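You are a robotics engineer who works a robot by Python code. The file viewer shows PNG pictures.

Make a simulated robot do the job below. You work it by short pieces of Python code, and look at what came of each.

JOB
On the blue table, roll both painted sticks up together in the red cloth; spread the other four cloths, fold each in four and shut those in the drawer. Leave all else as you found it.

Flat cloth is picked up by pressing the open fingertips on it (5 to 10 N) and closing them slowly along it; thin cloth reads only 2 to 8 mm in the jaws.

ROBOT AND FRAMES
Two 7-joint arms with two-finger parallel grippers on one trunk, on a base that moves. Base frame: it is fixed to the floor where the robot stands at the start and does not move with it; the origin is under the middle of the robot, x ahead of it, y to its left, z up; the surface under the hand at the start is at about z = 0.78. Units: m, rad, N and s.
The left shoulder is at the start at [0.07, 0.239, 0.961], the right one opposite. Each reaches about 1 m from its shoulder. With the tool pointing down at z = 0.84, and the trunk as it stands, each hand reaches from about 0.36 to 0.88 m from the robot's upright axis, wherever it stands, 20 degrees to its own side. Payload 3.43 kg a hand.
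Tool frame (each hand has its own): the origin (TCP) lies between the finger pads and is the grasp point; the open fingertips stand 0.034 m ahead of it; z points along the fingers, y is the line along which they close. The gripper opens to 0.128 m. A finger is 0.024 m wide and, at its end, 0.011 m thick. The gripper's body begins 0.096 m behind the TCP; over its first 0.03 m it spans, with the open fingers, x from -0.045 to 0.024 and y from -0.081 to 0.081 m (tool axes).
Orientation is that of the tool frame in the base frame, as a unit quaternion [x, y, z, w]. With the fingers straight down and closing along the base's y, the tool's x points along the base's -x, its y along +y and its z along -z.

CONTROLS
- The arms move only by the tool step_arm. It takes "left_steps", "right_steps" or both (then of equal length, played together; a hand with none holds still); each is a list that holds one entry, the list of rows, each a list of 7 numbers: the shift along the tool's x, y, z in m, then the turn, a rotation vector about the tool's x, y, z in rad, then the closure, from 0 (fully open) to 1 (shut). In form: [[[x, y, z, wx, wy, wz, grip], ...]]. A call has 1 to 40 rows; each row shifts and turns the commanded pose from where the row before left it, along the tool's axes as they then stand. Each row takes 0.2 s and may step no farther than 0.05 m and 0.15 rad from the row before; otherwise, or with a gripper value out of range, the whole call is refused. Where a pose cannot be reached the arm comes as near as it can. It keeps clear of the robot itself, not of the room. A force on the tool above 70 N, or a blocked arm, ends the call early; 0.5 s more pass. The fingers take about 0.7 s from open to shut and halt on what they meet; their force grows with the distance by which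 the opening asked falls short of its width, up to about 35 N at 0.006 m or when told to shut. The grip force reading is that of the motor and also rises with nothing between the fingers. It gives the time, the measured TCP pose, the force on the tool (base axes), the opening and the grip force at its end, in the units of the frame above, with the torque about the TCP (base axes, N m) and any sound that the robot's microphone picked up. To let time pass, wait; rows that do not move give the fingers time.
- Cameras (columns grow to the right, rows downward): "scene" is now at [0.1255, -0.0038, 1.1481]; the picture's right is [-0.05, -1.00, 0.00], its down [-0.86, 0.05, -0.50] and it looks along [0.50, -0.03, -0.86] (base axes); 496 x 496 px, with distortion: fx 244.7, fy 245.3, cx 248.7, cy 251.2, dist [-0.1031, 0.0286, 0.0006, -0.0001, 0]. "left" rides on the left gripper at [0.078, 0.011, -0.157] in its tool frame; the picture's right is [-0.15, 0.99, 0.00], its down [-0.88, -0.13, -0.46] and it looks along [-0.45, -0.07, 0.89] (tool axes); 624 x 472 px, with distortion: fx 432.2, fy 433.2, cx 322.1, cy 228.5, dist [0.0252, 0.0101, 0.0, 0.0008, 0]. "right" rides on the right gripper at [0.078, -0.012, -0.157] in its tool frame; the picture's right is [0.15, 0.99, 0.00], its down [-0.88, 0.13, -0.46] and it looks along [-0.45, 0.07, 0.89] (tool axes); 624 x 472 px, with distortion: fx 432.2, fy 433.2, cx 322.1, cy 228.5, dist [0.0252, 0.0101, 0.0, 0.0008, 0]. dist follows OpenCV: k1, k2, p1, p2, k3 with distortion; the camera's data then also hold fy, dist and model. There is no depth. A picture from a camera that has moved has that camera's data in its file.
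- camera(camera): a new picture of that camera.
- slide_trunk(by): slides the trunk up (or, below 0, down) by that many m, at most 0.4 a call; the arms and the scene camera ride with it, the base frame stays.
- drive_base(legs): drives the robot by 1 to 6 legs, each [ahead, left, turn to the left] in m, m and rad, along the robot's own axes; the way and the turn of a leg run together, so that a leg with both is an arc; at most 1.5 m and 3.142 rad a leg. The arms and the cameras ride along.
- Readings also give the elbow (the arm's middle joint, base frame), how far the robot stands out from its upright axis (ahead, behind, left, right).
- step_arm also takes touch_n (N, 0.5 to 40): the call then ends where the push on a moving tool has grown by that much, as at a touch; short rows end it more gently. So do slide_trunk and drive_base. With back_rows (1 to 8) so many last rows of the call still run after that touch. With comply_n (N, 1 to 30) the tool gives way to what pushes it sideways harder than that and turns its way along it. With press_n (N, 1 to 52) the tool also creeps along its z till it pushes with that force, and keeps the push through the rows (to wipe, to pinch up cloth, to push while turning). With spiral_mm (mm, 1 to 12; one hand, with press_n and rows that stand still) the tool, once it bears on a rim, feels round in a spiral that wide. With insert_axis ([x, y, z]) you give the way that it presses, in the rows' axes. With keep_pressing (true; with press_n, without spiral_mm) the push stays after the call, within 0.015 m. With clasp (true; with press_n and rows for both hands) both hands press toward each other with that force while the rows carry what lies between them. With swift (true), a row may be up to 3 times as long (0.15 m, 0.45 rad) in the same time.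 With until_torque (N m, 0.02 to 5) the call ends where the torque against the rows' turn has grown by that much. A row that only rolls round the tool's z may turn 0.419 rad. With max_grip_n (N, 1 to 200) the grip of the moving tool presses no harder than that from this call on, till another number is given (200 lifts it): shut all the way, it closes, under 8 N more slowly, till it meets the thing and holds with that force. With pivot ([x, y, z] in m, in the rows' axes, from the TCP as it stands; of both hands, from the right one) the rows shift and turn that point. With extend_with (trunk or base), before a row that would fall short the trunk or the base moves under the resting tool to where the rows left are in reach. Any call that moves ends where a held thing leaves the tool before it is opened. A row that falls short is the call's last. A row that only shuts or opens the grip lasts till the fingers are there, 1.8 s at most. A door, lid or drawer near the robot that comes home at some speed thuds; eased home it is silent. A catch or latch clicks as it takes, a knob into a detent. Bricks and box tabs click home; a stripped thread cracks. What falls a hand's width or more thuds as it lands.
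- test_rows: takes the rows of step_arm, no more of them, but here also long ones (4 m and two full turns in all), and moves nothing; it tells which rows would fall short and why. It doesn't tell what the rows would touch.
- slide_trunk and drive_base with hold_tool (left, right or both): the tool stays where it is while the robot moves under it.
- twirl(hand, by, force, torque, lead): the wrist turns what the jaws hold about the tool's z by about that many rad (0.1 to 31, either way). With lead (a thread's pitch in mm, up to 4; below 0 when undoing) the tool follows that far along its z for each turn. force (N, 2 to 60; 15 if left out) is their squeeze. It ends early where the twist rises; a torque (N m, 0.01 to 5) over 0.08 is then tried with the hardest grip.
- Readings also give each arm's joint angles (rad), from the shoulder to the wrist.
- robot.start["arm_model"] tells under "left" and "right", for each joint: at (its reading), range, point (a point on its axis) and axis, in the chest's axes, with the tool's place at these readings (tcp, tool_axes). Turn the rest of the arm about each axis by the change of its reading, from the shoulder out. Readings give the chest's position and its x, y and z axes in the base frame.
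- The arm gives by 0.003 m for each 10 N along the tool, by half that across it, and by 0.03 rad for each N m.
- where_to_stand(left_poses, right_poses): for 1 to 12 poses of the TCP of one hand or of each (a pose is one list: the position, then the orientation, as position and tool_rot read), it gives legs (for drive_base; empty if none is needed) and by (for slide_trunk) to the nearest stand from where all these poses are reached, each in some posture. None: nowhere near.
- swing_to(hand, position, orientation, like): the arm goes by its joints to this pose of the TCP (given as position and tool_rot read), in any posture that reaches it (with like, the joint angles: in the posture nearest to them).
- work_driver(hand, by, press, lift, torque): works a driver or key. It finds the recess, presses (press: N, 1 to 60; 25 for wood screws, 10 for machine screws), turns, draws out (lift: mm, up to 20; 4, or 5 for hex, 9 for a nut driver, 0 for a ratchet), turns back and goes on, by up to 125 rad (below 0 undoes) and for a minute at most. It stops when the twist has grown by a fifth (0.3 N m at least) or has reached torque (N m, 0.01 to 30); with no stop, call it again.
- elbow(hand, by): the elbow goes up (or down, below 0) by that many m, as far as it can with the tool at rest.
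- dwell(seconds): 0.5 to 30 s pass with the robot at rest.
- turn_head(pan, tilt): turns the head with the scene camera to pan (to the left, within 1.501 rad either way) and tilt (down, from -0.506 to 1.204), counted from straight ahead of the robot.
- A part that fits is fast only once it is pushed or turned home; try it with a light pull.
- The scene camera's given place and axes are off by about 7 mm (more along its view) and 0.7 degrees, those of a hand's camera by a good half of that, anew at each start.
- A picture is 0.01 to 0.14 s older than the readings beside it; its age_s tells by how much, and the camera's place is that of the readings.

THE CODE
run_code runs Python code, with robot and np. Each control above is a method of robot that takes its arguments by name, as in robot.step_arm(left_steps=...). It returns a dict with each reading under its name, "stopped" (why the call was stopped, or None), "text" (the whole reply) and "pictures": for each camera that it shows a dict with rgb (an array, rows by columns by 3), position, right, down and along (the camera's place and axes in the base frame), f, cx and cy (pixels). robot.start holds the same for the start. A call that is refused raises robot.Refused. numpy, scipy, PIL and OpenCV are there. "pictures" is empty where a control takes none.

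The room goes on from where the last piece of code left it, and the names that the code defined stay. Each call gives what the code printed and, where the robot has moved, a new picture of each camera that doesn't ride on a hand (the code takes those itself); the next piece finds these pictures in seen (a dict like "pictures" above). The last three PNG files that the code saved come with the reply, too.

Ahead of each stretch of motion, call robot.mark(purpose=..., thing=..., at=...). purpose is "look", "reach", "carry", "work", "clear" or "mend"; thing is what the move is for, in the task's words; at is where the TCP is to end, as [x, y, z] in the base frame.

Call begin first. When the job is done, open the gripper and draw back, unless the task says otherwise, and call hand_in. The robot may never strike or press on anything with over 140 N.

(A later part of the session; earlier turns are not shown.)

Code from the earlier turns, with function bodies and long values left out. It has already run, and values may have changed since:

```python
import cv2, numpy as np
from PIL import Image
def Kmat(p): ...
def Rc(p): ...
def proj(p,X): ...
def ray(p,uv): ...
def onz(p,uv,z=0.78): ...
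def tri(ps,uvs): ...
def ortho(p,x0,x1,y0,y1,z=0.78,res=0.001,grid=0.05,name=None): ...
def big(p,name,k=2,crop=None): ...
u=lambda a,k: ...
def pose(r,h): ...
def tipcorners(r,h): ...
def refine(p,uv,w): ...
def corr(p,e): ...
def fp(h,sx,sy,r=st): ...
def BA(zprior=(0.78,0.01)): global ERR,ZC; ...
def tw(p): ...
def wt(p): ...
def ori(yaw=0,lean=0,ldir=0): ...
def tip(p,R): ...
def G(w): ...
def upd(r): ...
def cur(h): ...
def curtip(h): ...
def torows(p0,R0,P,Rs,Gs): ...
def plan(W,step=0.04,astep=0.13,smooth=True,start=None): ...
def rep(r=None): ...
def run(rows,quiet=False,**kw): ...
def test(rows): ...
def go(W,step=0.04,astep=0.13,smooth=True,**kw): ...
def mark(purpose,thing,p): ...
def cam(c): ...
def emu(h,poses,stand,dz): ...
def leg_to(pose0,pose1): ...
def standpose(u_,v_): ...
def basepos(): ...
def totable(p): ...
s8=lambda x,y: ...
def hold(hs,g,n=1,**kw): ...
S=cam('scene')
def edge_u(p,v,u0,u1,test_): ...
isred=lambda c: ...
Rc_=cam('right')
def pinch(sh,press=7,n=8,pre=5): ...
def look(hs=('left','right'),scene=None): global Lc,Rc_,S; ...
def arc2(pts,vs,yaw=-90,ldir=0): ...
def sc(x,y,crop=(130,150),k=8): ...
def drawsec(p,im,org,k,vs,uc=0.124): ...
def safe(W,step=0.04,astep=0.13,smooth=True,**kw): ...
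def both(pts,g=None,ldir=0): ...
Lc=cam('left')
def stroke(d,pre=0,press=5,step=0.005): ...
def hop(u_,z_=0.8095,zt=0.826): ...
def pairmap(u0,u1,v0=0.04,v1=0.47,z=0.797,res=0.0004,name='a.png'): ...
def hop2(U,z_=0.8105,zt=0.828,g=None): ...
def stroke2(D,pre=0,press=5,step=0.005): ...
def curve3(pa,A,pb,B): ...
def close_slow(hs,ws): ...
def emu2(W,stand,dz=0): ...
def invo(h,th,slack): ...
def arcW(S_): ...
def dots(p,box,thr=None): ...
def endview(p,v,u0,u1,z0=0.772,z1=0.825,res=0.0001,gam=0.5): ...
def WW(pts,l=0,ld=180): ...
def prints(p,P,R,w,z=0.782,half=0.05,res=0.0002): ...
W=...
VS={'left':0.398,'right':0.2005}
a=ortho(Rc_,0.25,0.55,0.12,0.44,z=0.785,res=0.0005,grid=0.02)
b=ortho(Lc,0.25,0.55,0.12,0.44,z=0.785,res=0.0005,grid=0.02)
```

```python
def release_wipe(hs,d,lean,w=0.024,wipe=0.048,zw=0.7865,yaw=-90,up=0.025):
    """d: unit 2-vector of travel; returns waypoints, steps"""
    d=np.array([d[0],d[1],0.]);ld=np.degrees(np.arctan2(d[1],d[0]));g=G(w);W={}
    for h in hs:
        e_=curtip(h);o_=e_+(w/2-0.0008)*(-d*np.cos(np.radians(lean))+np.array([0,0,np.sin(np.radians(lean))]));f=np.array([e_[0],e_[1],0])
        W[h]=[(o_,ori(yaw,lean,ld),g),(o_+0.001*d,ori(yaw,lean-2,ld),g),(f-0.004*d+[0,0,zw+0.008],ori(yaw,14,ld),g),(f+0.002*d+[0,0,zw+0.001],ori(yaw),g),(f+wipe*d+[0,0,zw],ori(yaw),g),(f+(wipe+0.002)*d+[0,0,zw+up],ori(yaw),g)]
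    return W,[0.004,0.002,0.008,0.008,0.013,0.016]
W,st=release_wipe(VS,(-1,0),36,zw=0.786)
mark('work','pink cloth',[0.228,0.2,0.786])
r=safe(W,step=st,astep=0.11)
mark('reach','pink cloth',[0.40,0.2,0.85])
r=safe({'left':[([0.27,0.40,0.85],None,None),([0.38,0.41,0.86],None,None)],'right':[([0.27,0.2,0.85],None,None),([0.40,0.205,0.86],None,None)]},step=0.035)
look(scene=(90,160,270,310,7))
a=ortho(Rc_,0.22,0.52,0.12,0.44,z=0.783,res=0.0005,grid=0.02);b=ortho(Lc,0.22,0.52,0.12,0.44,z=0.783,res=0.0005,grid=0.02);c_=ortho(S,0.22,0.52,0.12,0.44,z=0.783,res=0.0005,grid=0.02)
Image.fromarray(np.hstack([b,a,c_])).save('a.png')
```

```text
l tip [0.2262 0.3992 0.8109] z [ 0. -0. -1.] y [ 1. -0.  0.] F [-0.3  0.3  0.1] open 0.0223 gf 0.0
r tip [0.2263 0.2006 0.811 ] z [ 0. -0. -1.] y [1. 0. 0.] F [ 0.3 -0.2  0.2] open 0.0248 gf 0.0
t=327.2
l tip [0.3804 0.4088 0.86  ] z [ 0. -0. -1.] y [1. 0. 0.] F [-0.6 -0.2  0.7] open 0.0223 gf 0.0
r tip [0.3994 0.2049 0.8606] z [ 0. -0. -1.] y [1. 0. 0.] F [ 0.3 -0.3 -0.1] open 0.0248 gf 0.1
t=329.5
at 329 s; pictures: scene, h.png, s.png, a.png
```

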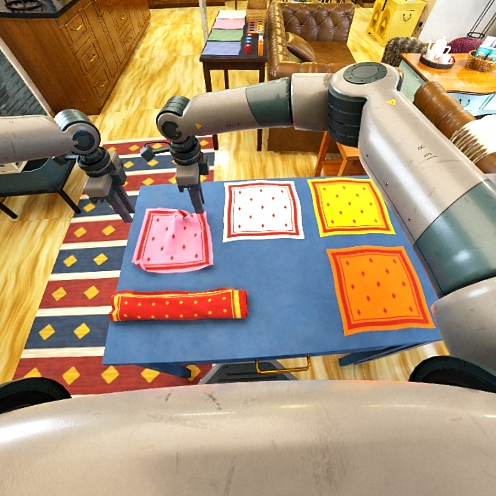

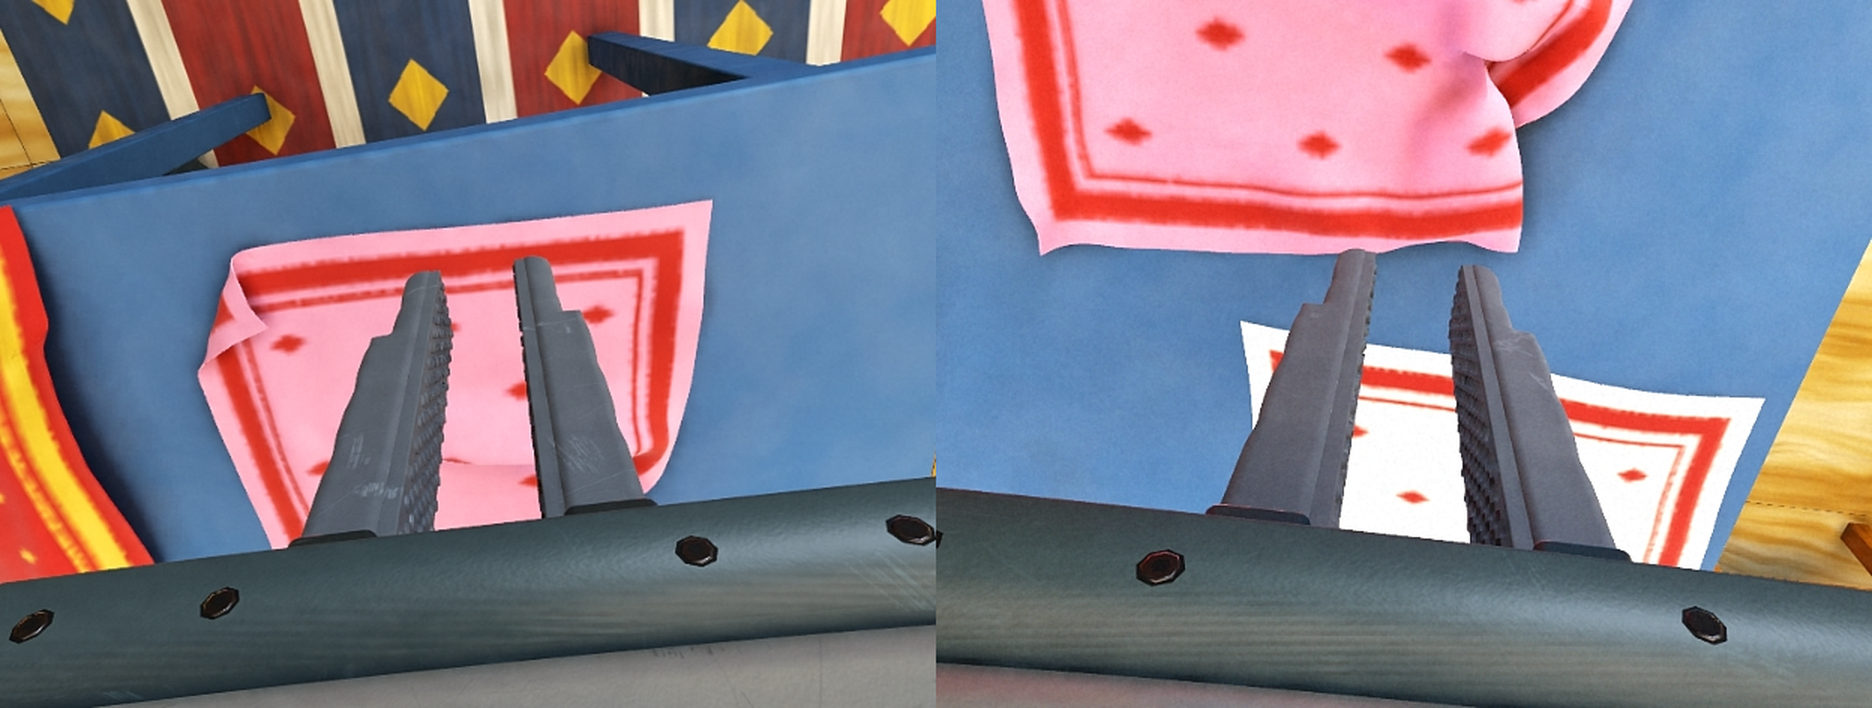

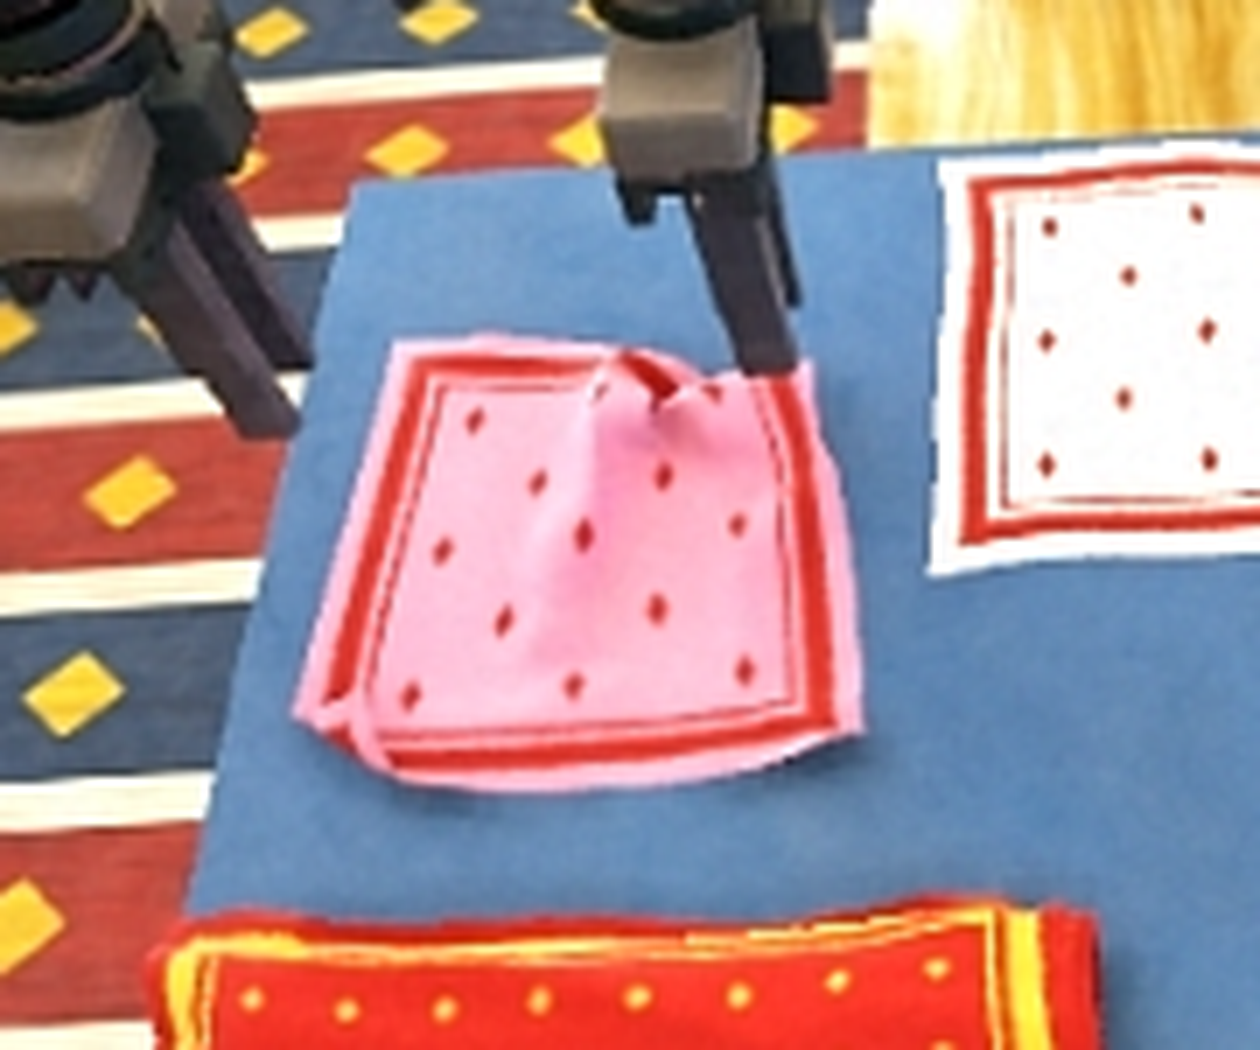

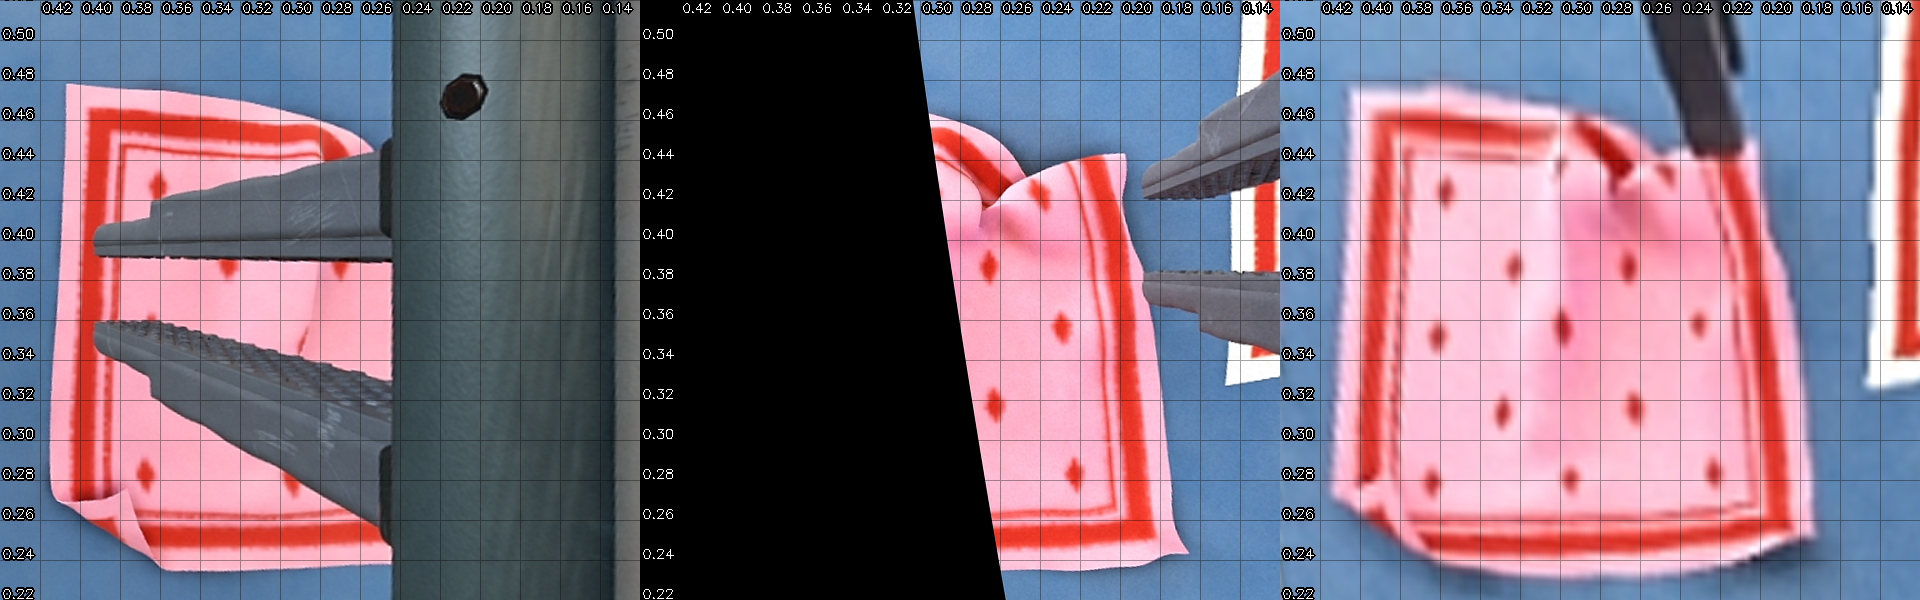

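```python
mark('work','pink cloth',[0.395,0.209,0.782])
RR=ori(12)
W={'left':[([0.34,0.385,0.83],ori(-100),G(0.006)),([0.31,0.36,0.80],ori(-110),None),([0.303,0.358,0.7845],None,None)],
   'right':[([0.398,0.205,0.835],ori(-20),G(0.024)),([0.394,0.2055,0.803],RR,None),([0.394,0.2055,0.7845],RR,None)]}
r=safe(W,step=[0.03,0.02,0.009],astep=0.15)
look()
Image.fromarray(prints(Rc_,curtip('right'),RR,0.0248)).save('a.png')
```

```text
l tip [0.303  0.3593 0.7844] z [-0.  0. -1.] y [ 0.94 -0.34 -0.  ] F [ 0.3 -0.1  0.9] open 0.0069 gf 0.0
r tip [0.3946 0.2052 0.7848] z [-0.  0. -1.] y [-0.21  0.98  0.  ] F [-0.1  0.   1. ] open 0.0219 gf 0.0
t=333.4
at 333 s; pictures: scene, h.png, a.png
```

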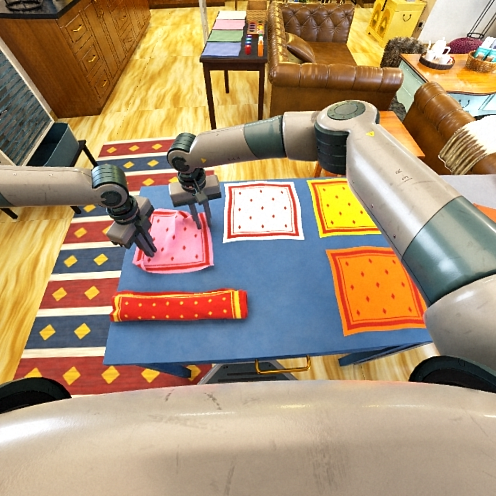

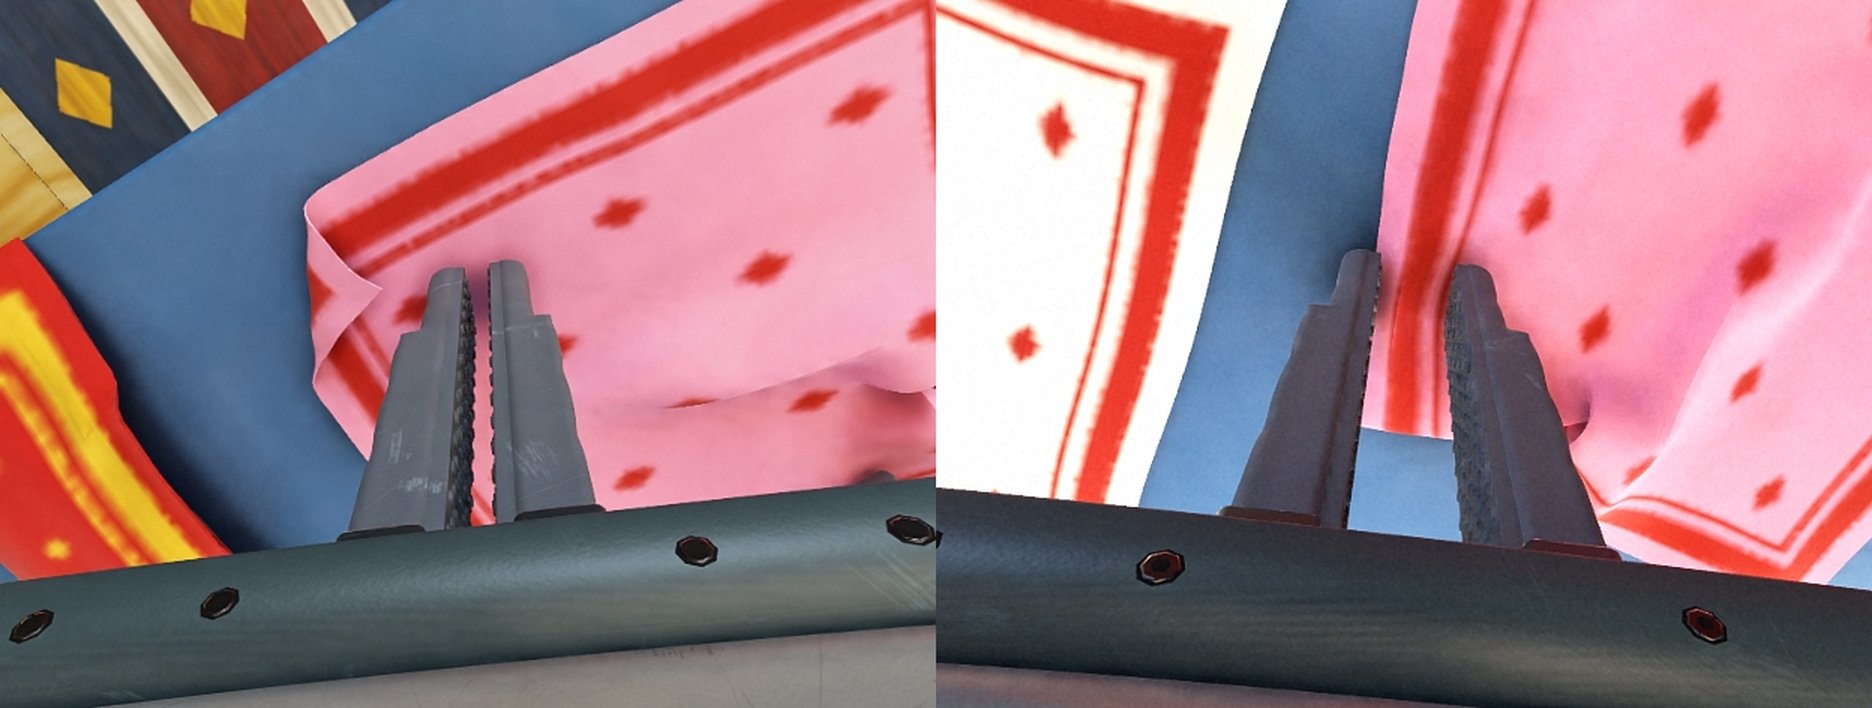

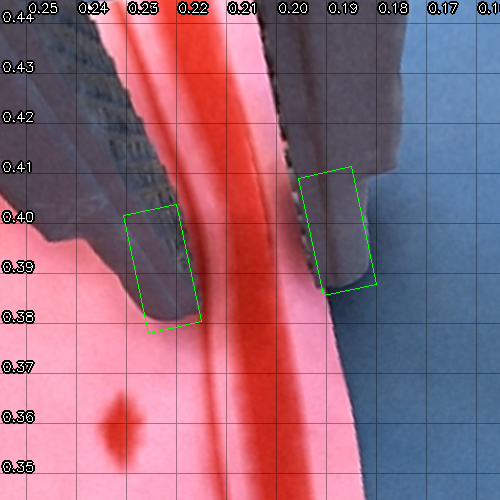

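```python
r=pinch({'right':0.011*RR.apply([0,1,0])},pre=3,n=6)
mark('work','pink cloth',[0.232,0.408,0.783])
r=safe({'left':[([0.29,0.367,0.7832],ori(-115),None),([0.232,0.408,0.7828],ori(-120),None)]},step=0.011)
look(scene=(90,160,270,310,7))
```

```text
t=335.8 right joints allow a turn about the tool's z of: [5.061, -0.873]
l tip [0.3027 0.3585 0.7843] z [-0.  0. -1.] y [ 0.94 -0.34 -0.  ] F [ 0.3 -0.   0.6] open 0.0069 gf 0.1
r tip [0.3935 0.2153 0.7813] z [-0. -0. -1.] y [-0.21  0.98  0.  ] F [ 1.  -1.9  6.8] open 0.0016 gf 18.7
l tip [0.232  0.4088 0.7825] z [-0.  0. -1.] y [ 0.87 -0.5  -0.  ] F [-0.1  0.   0.7] open 0.006 gf 0.0
r tip [0.3934 0.2156 0.7814] z [-0.  0. -1.] y [-0.21  0.98  0.  ] F [ 0.9 -1.5  6.1] open 0.0016 gf 19.6
t=338.7
at 339 s; pictures: scene, h.png, s.png
```

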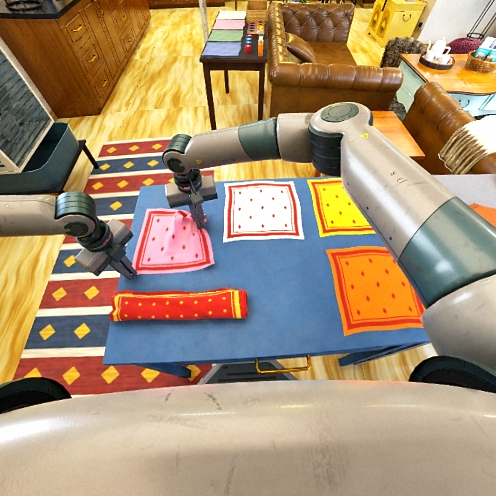

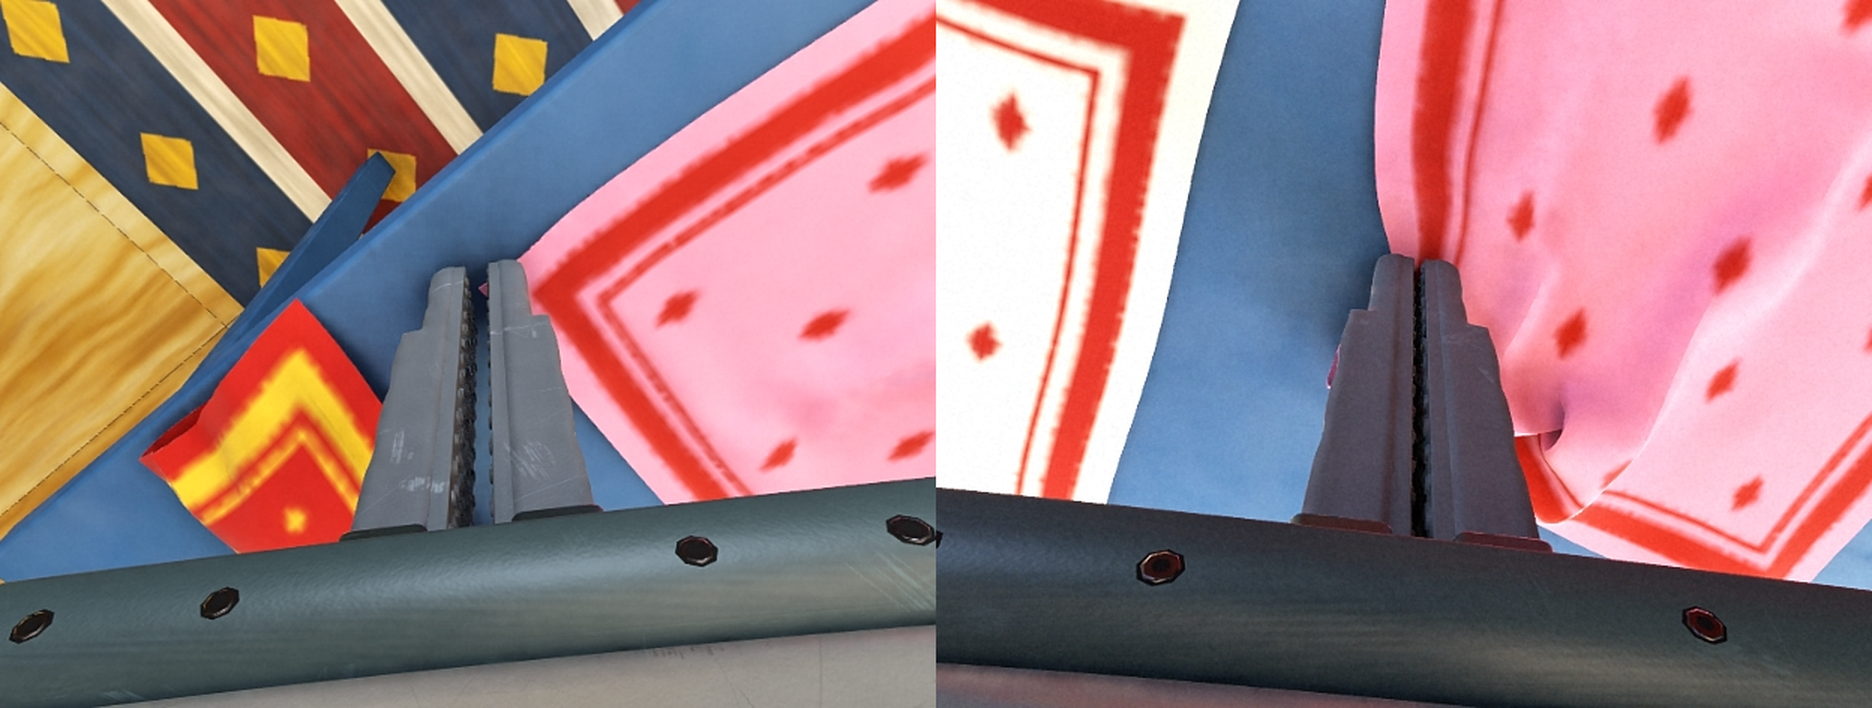

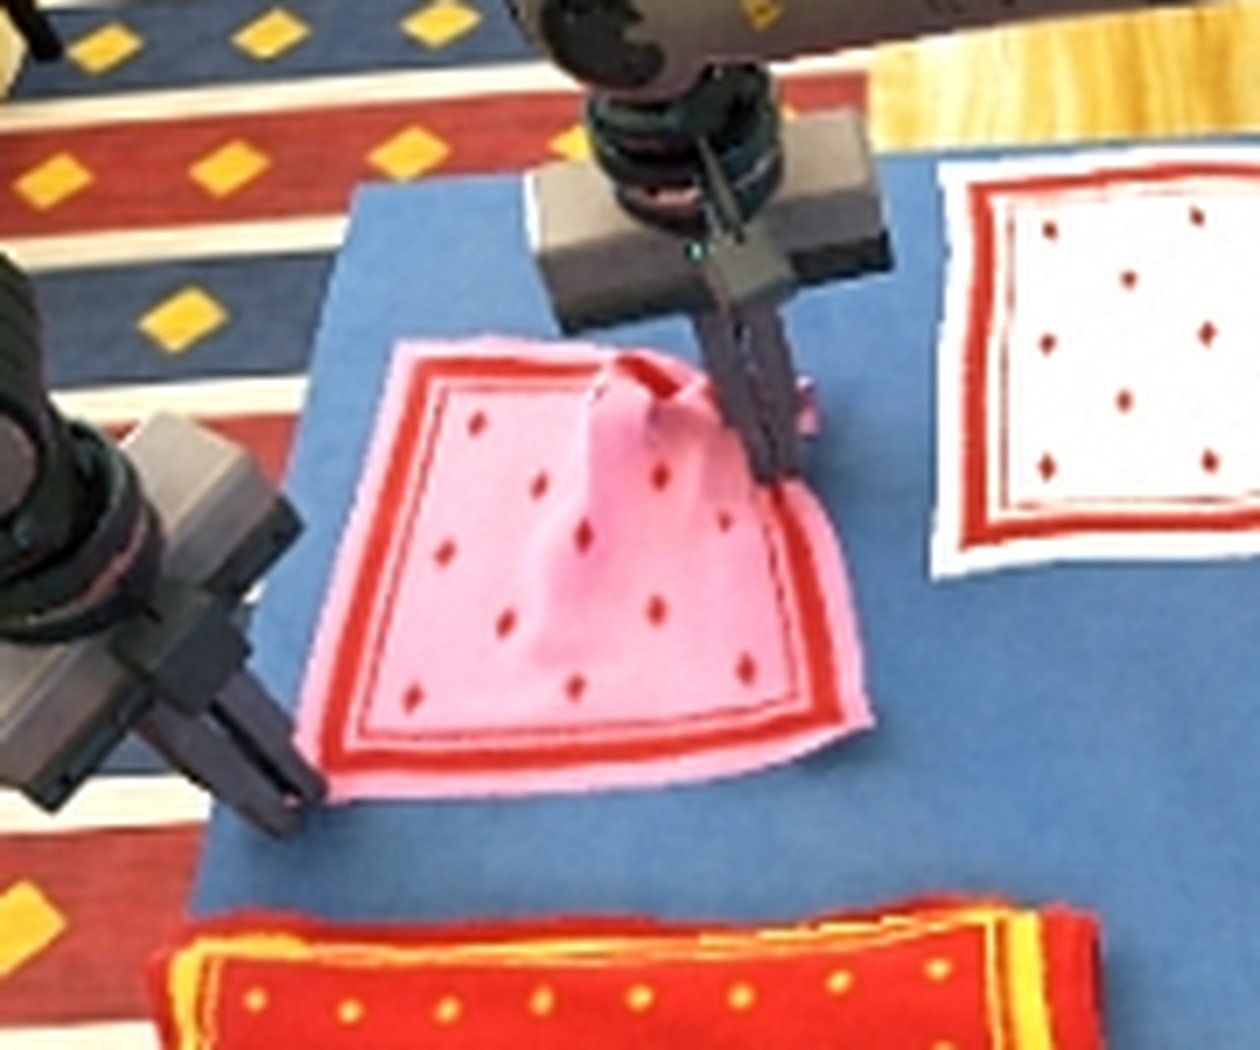

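```python
mark('work','pink cloth',[0.395,0.19,0.818])
W={'left':[([0.23,0.41,0.81],None,None),([0.32,0.405,0.85],ori(-100),G(0.024)),([0.44,0.40,0.85],ori(-90),None)],
   'right':[([0.393,0.214,0.80],ori(10,4,180),None),([0.393,0.203,0.822],ori(4,14,180),None),([0.394,0.193,0.82],ori(0,18,180),None)]}
r=safe(W,step=[0.014,0.028,0.028])
look(scene=(90,160,270,310,7))
```

```text
l tip [0.4406 0.3995 0.8501] z [-0. -0. -1.] y [ 1. -0. -0.] F [-0.5  0.7  0.7] open 0.0237 gf 0.1
r tip [0.3932 0.1936 0.8172] z [ 0.31 -0.   -0.95] y [ 0.  1. -0.] F [-0.1 -0.8 -0.2] open 0.0016 gf 19.5
t=341.7
at 342 s; pictures: scene, h.png, s.png
```

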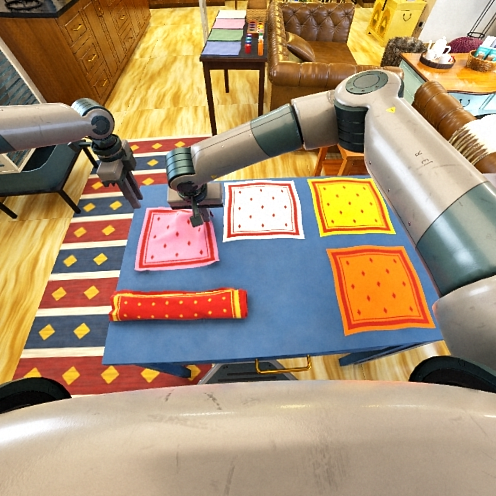

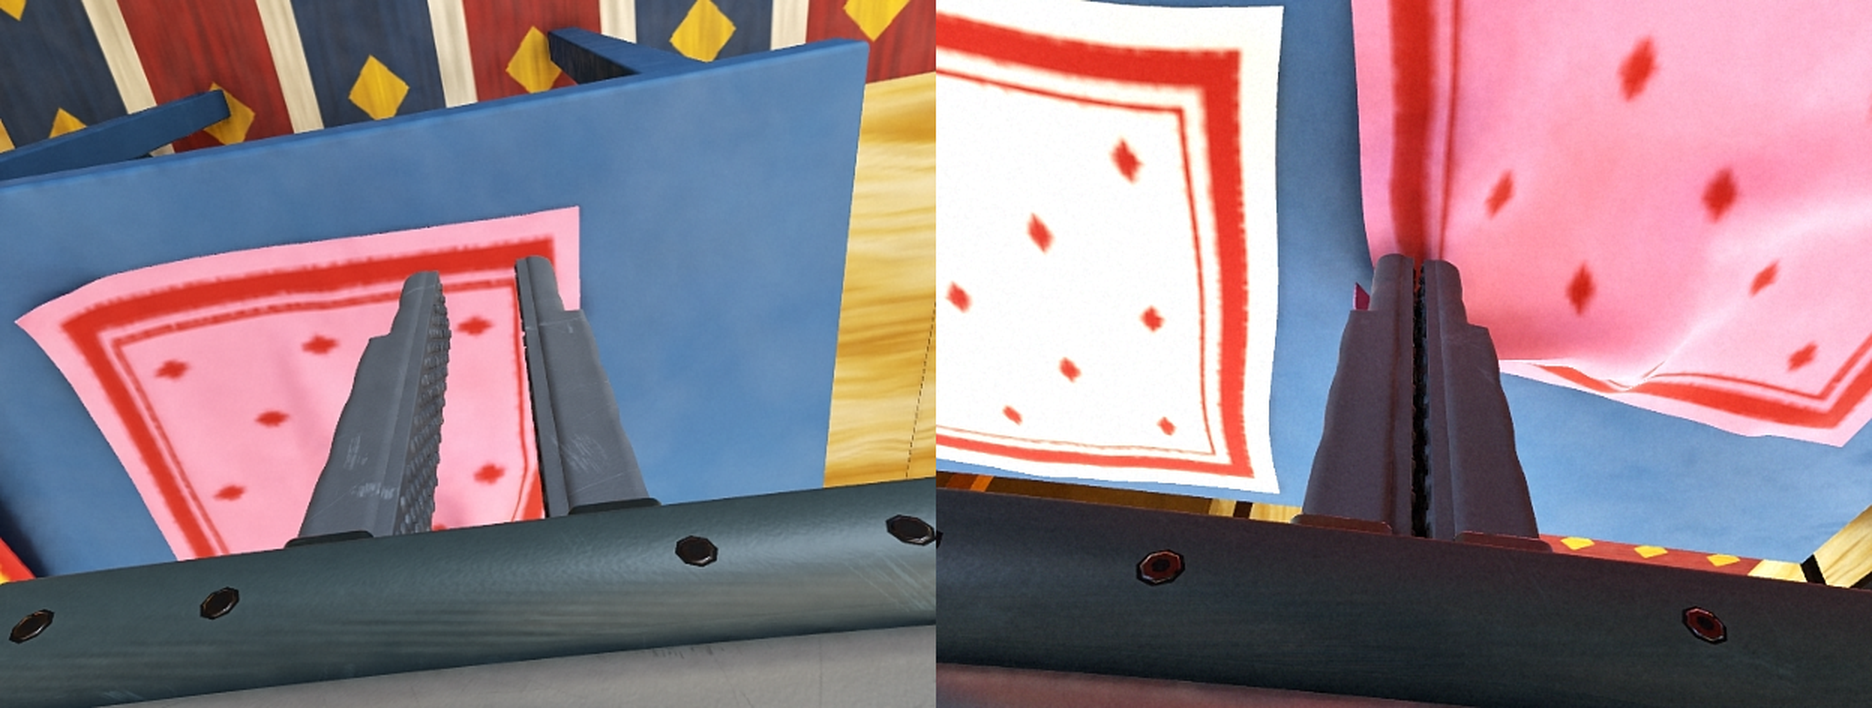

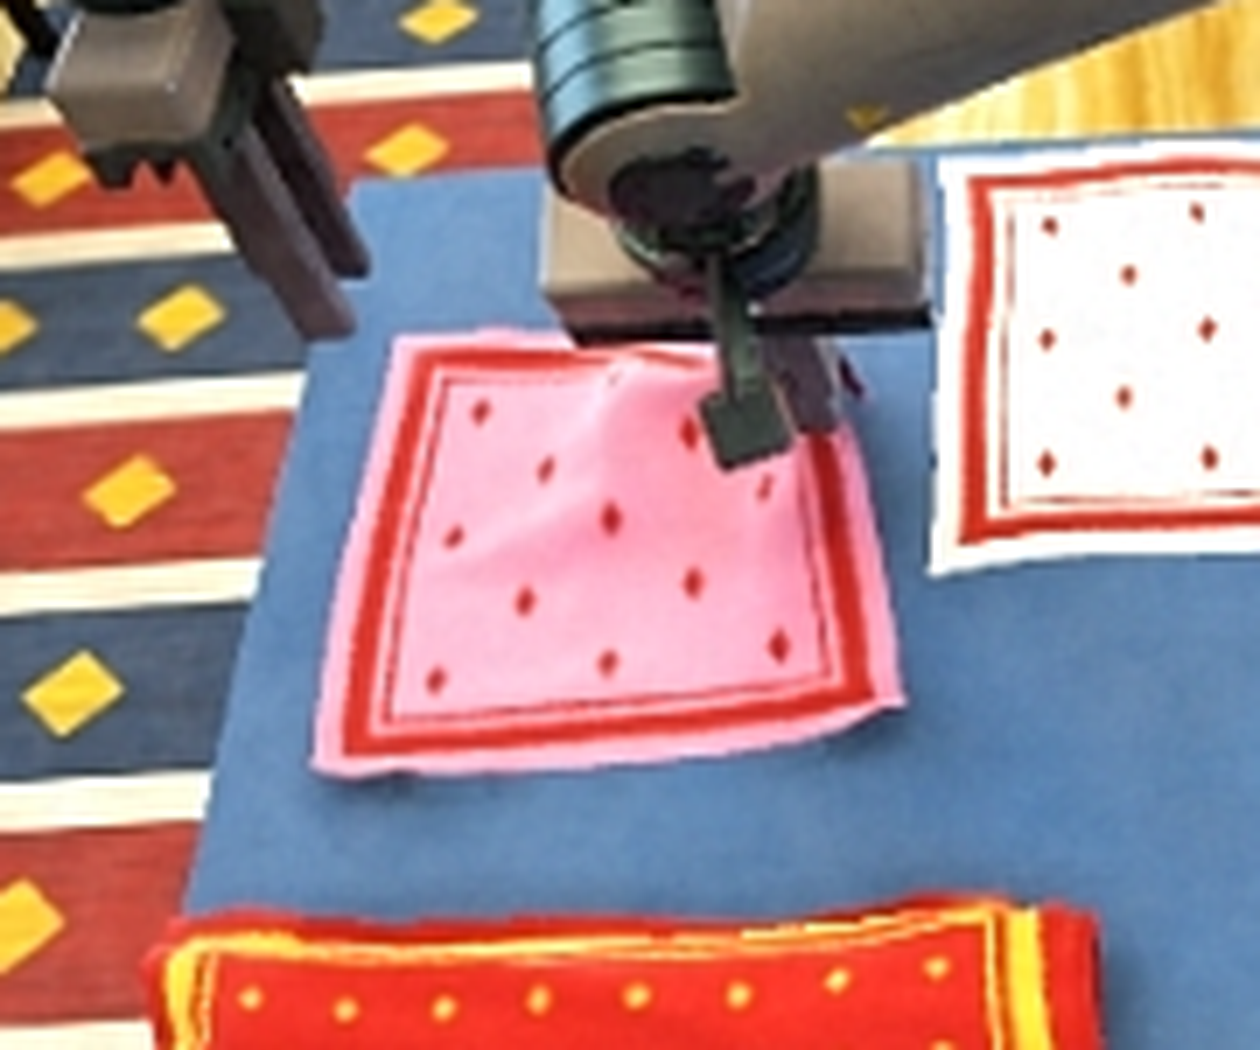

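```python
acc=np.mean([cam('scene')['rgb'].astype(float) for i in range(5)],0);P=dict(S);P['rgb']=acc.astype(np.uint8)
big(P,'s.png',20,(165,195,230,235))
big(Rc_,'b.png',5,(250,130,500,310))
for a_,b_ in(((421,284),(843,357)),((421,308),(862,398))):
    print(tri([Rc_,S],[np.array(a_)/1.5-0.17,[90+b_[0]/7-0.43,160+b_[1]/7-0.43]]))
```

```text
(array([0.38830659, 0.17671708, 0.83870707]), [0.0102, 0.0102])
(array([0.40953187, 0.17512001, 0.80593607]), [0.0031, 0.0031])
at 342 s; pictures: s.png, b.png
```

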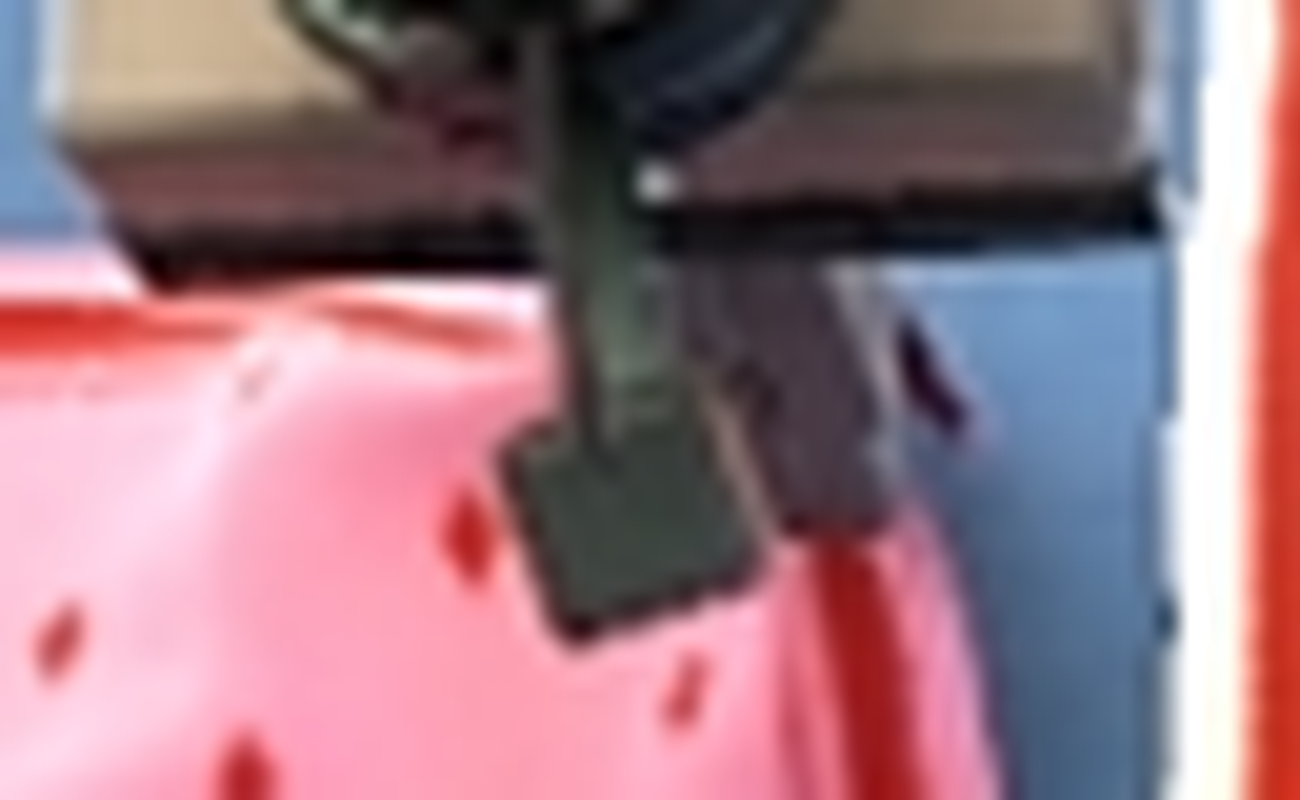

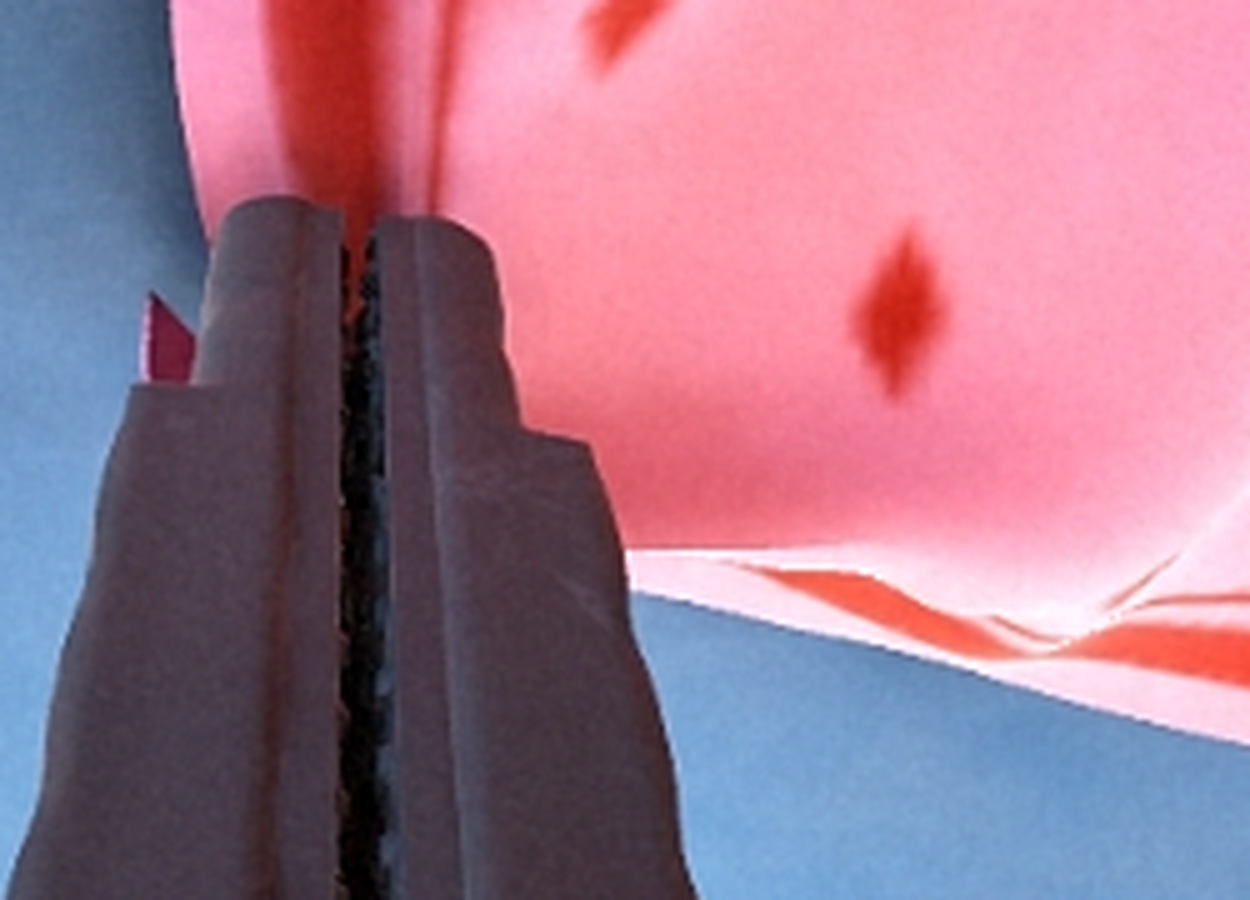

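```python
r=safe({'right':[([0.375,0.195,0.812],ori(0,18,180),None),([0.357,0.197,0.801],ori(0,14,180),None),([0.355,0.196,0.789],ori(0,6,180),None)]},step=0.009)
look(scene=(90,160,270,310,7))
```

```text
l tip [0.4404 0.3997 0.8497] z [-0.   -0.01 -1.  ] y [ 1. -0. -0.] F [-0.6  0.5  0.8] open 0.0237 gf 0.0
r tip [0.3546 0.1957 0.7892] z [ 0.1   0.   -0.99] y [-0.  1.  0.] F [-0.2 -0.2  0.5] open 0.0016 gf 19.1
t=343.9
at 344 s; pictures: scene, h.png, s.png
```

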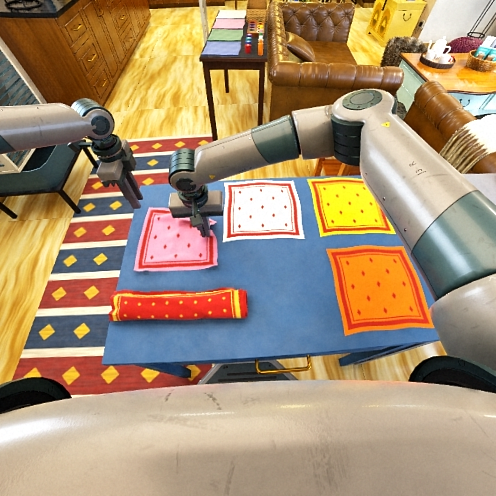

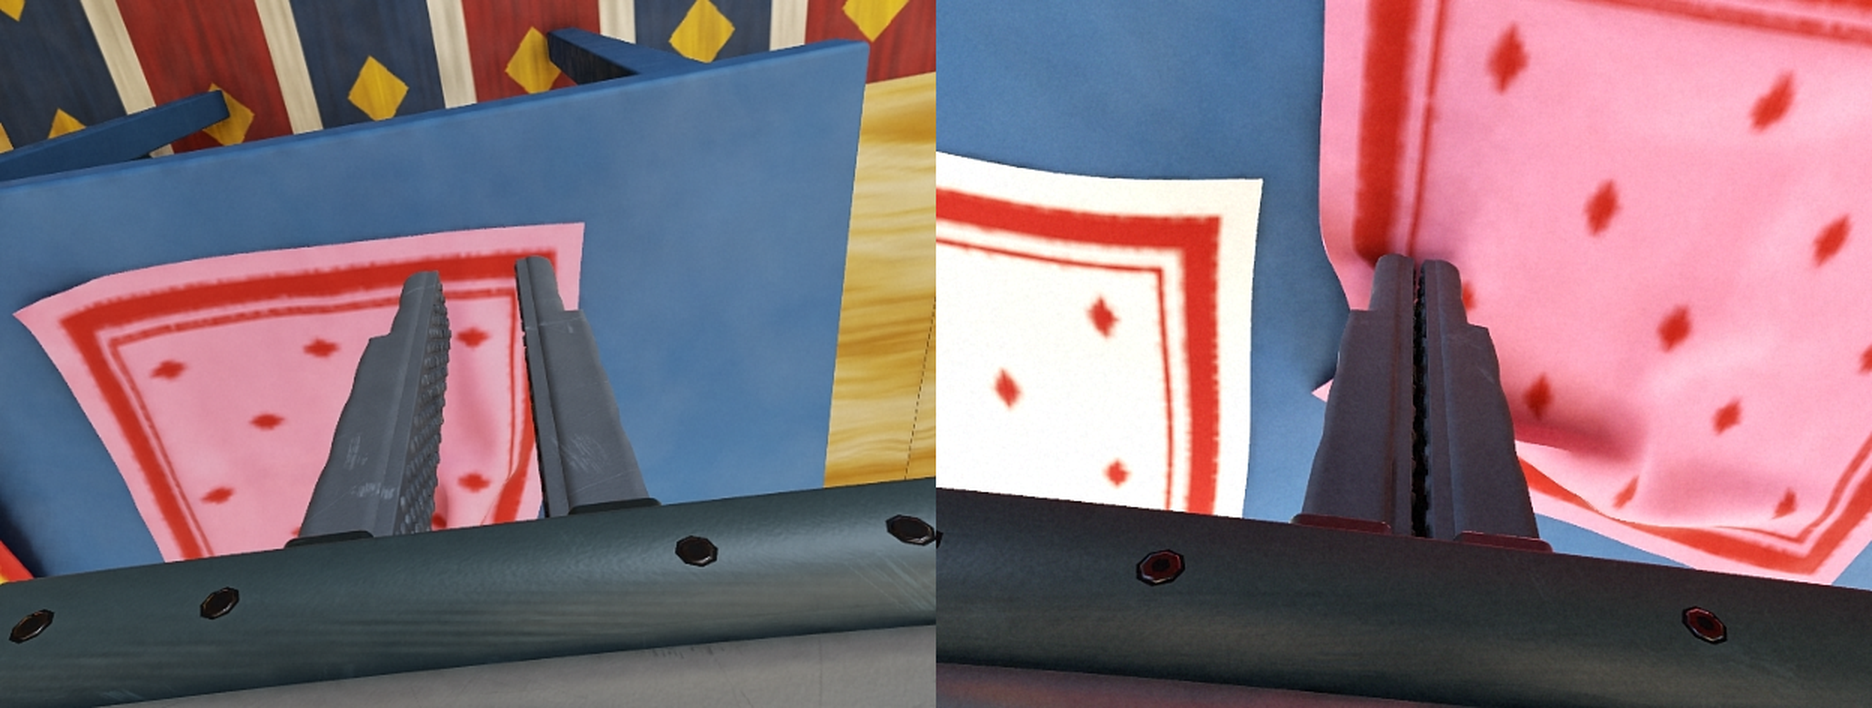

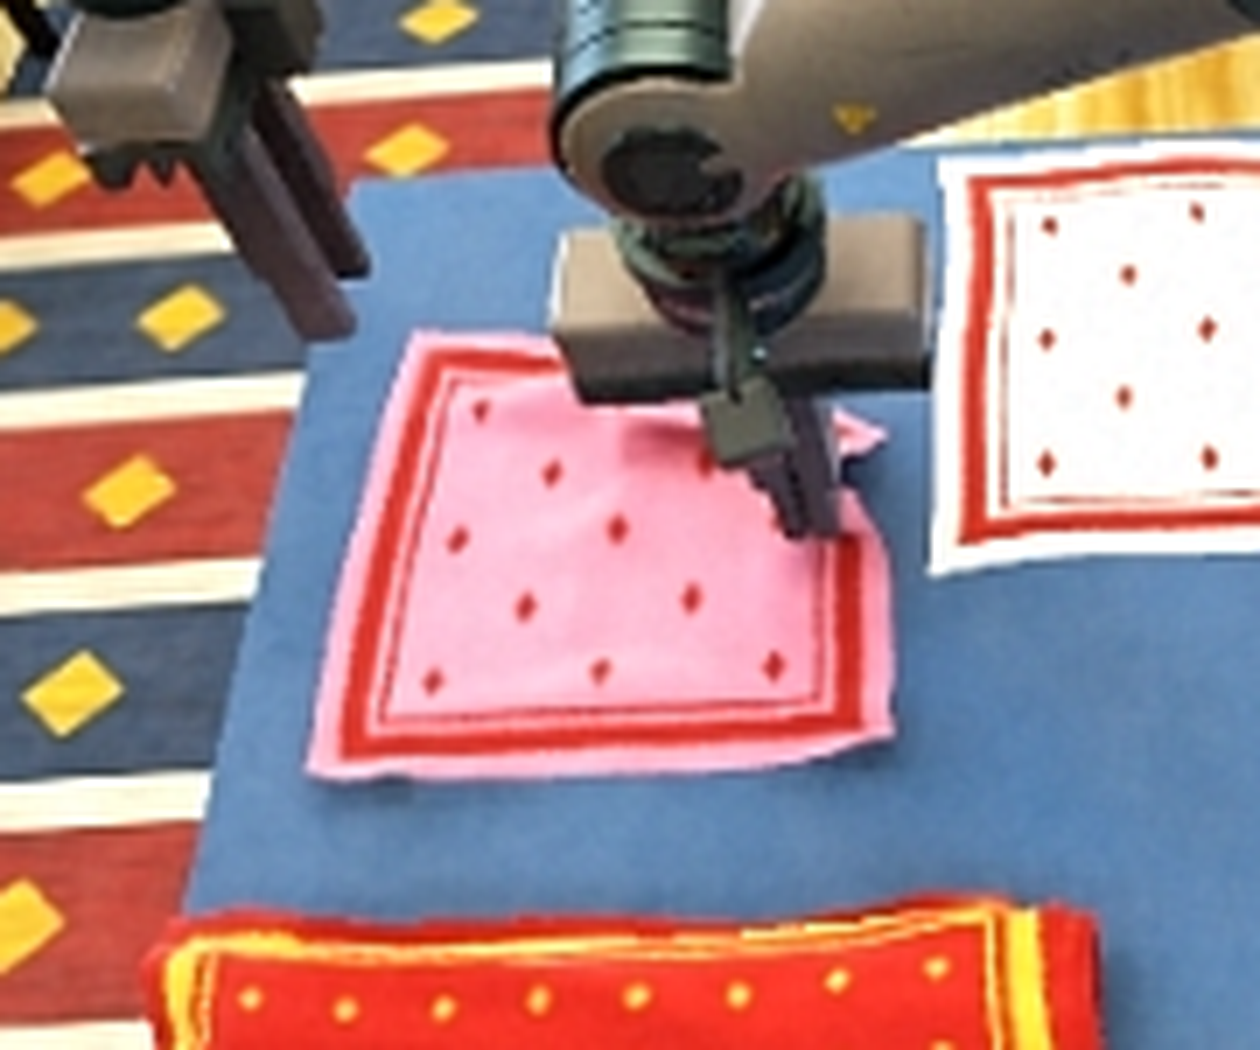

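```python
g=G(0.016)
W={'right':[([0.358,0.195,0.785],ori(0),None),([0.358,0.188,0.7845],None,g),([0.358,0.187,0.7843],None,g),([0.358,0.166,0.784],None,g),([0.362,0.166,0.82],ori(-10),G(0.024)),([0.41,0.19,0.85],ori(-90),None)]}
r=safe(W,step=[0.005,0.003,0.001,0.009,0.018,0.03],astep=0.15)
look(scene=(90,160,270,310,7))
def map3(u0,u1,v0,v1,z=0.783,res=0.0005):
    Image.fromarray(np.hstack([ortho(p,u0,u1,v0,v1,z=z,res=res,grid=0.02) for p in (Lc,Rc_,S)])).save('a.png')
map3(0.22,0.52,0.12,0.44)
```

```text
l tip [0.4404 0.3997 0.8497] z [-0.   -0.01 -1.  ] y [ 1. -0. -0.] F [-0.7  0.3  0.6] open 0.0237 gf 0.1
r tip [0.4103 0.1895 0.85  ] z [-0.  0. -1.] y [ 1.  0. -0.] F [-0.1 -0.2  0.6] open 0.0228 gf 0.1
t=348.7
at 349 s; pictures: scene, h.png, s.png, a.png
```

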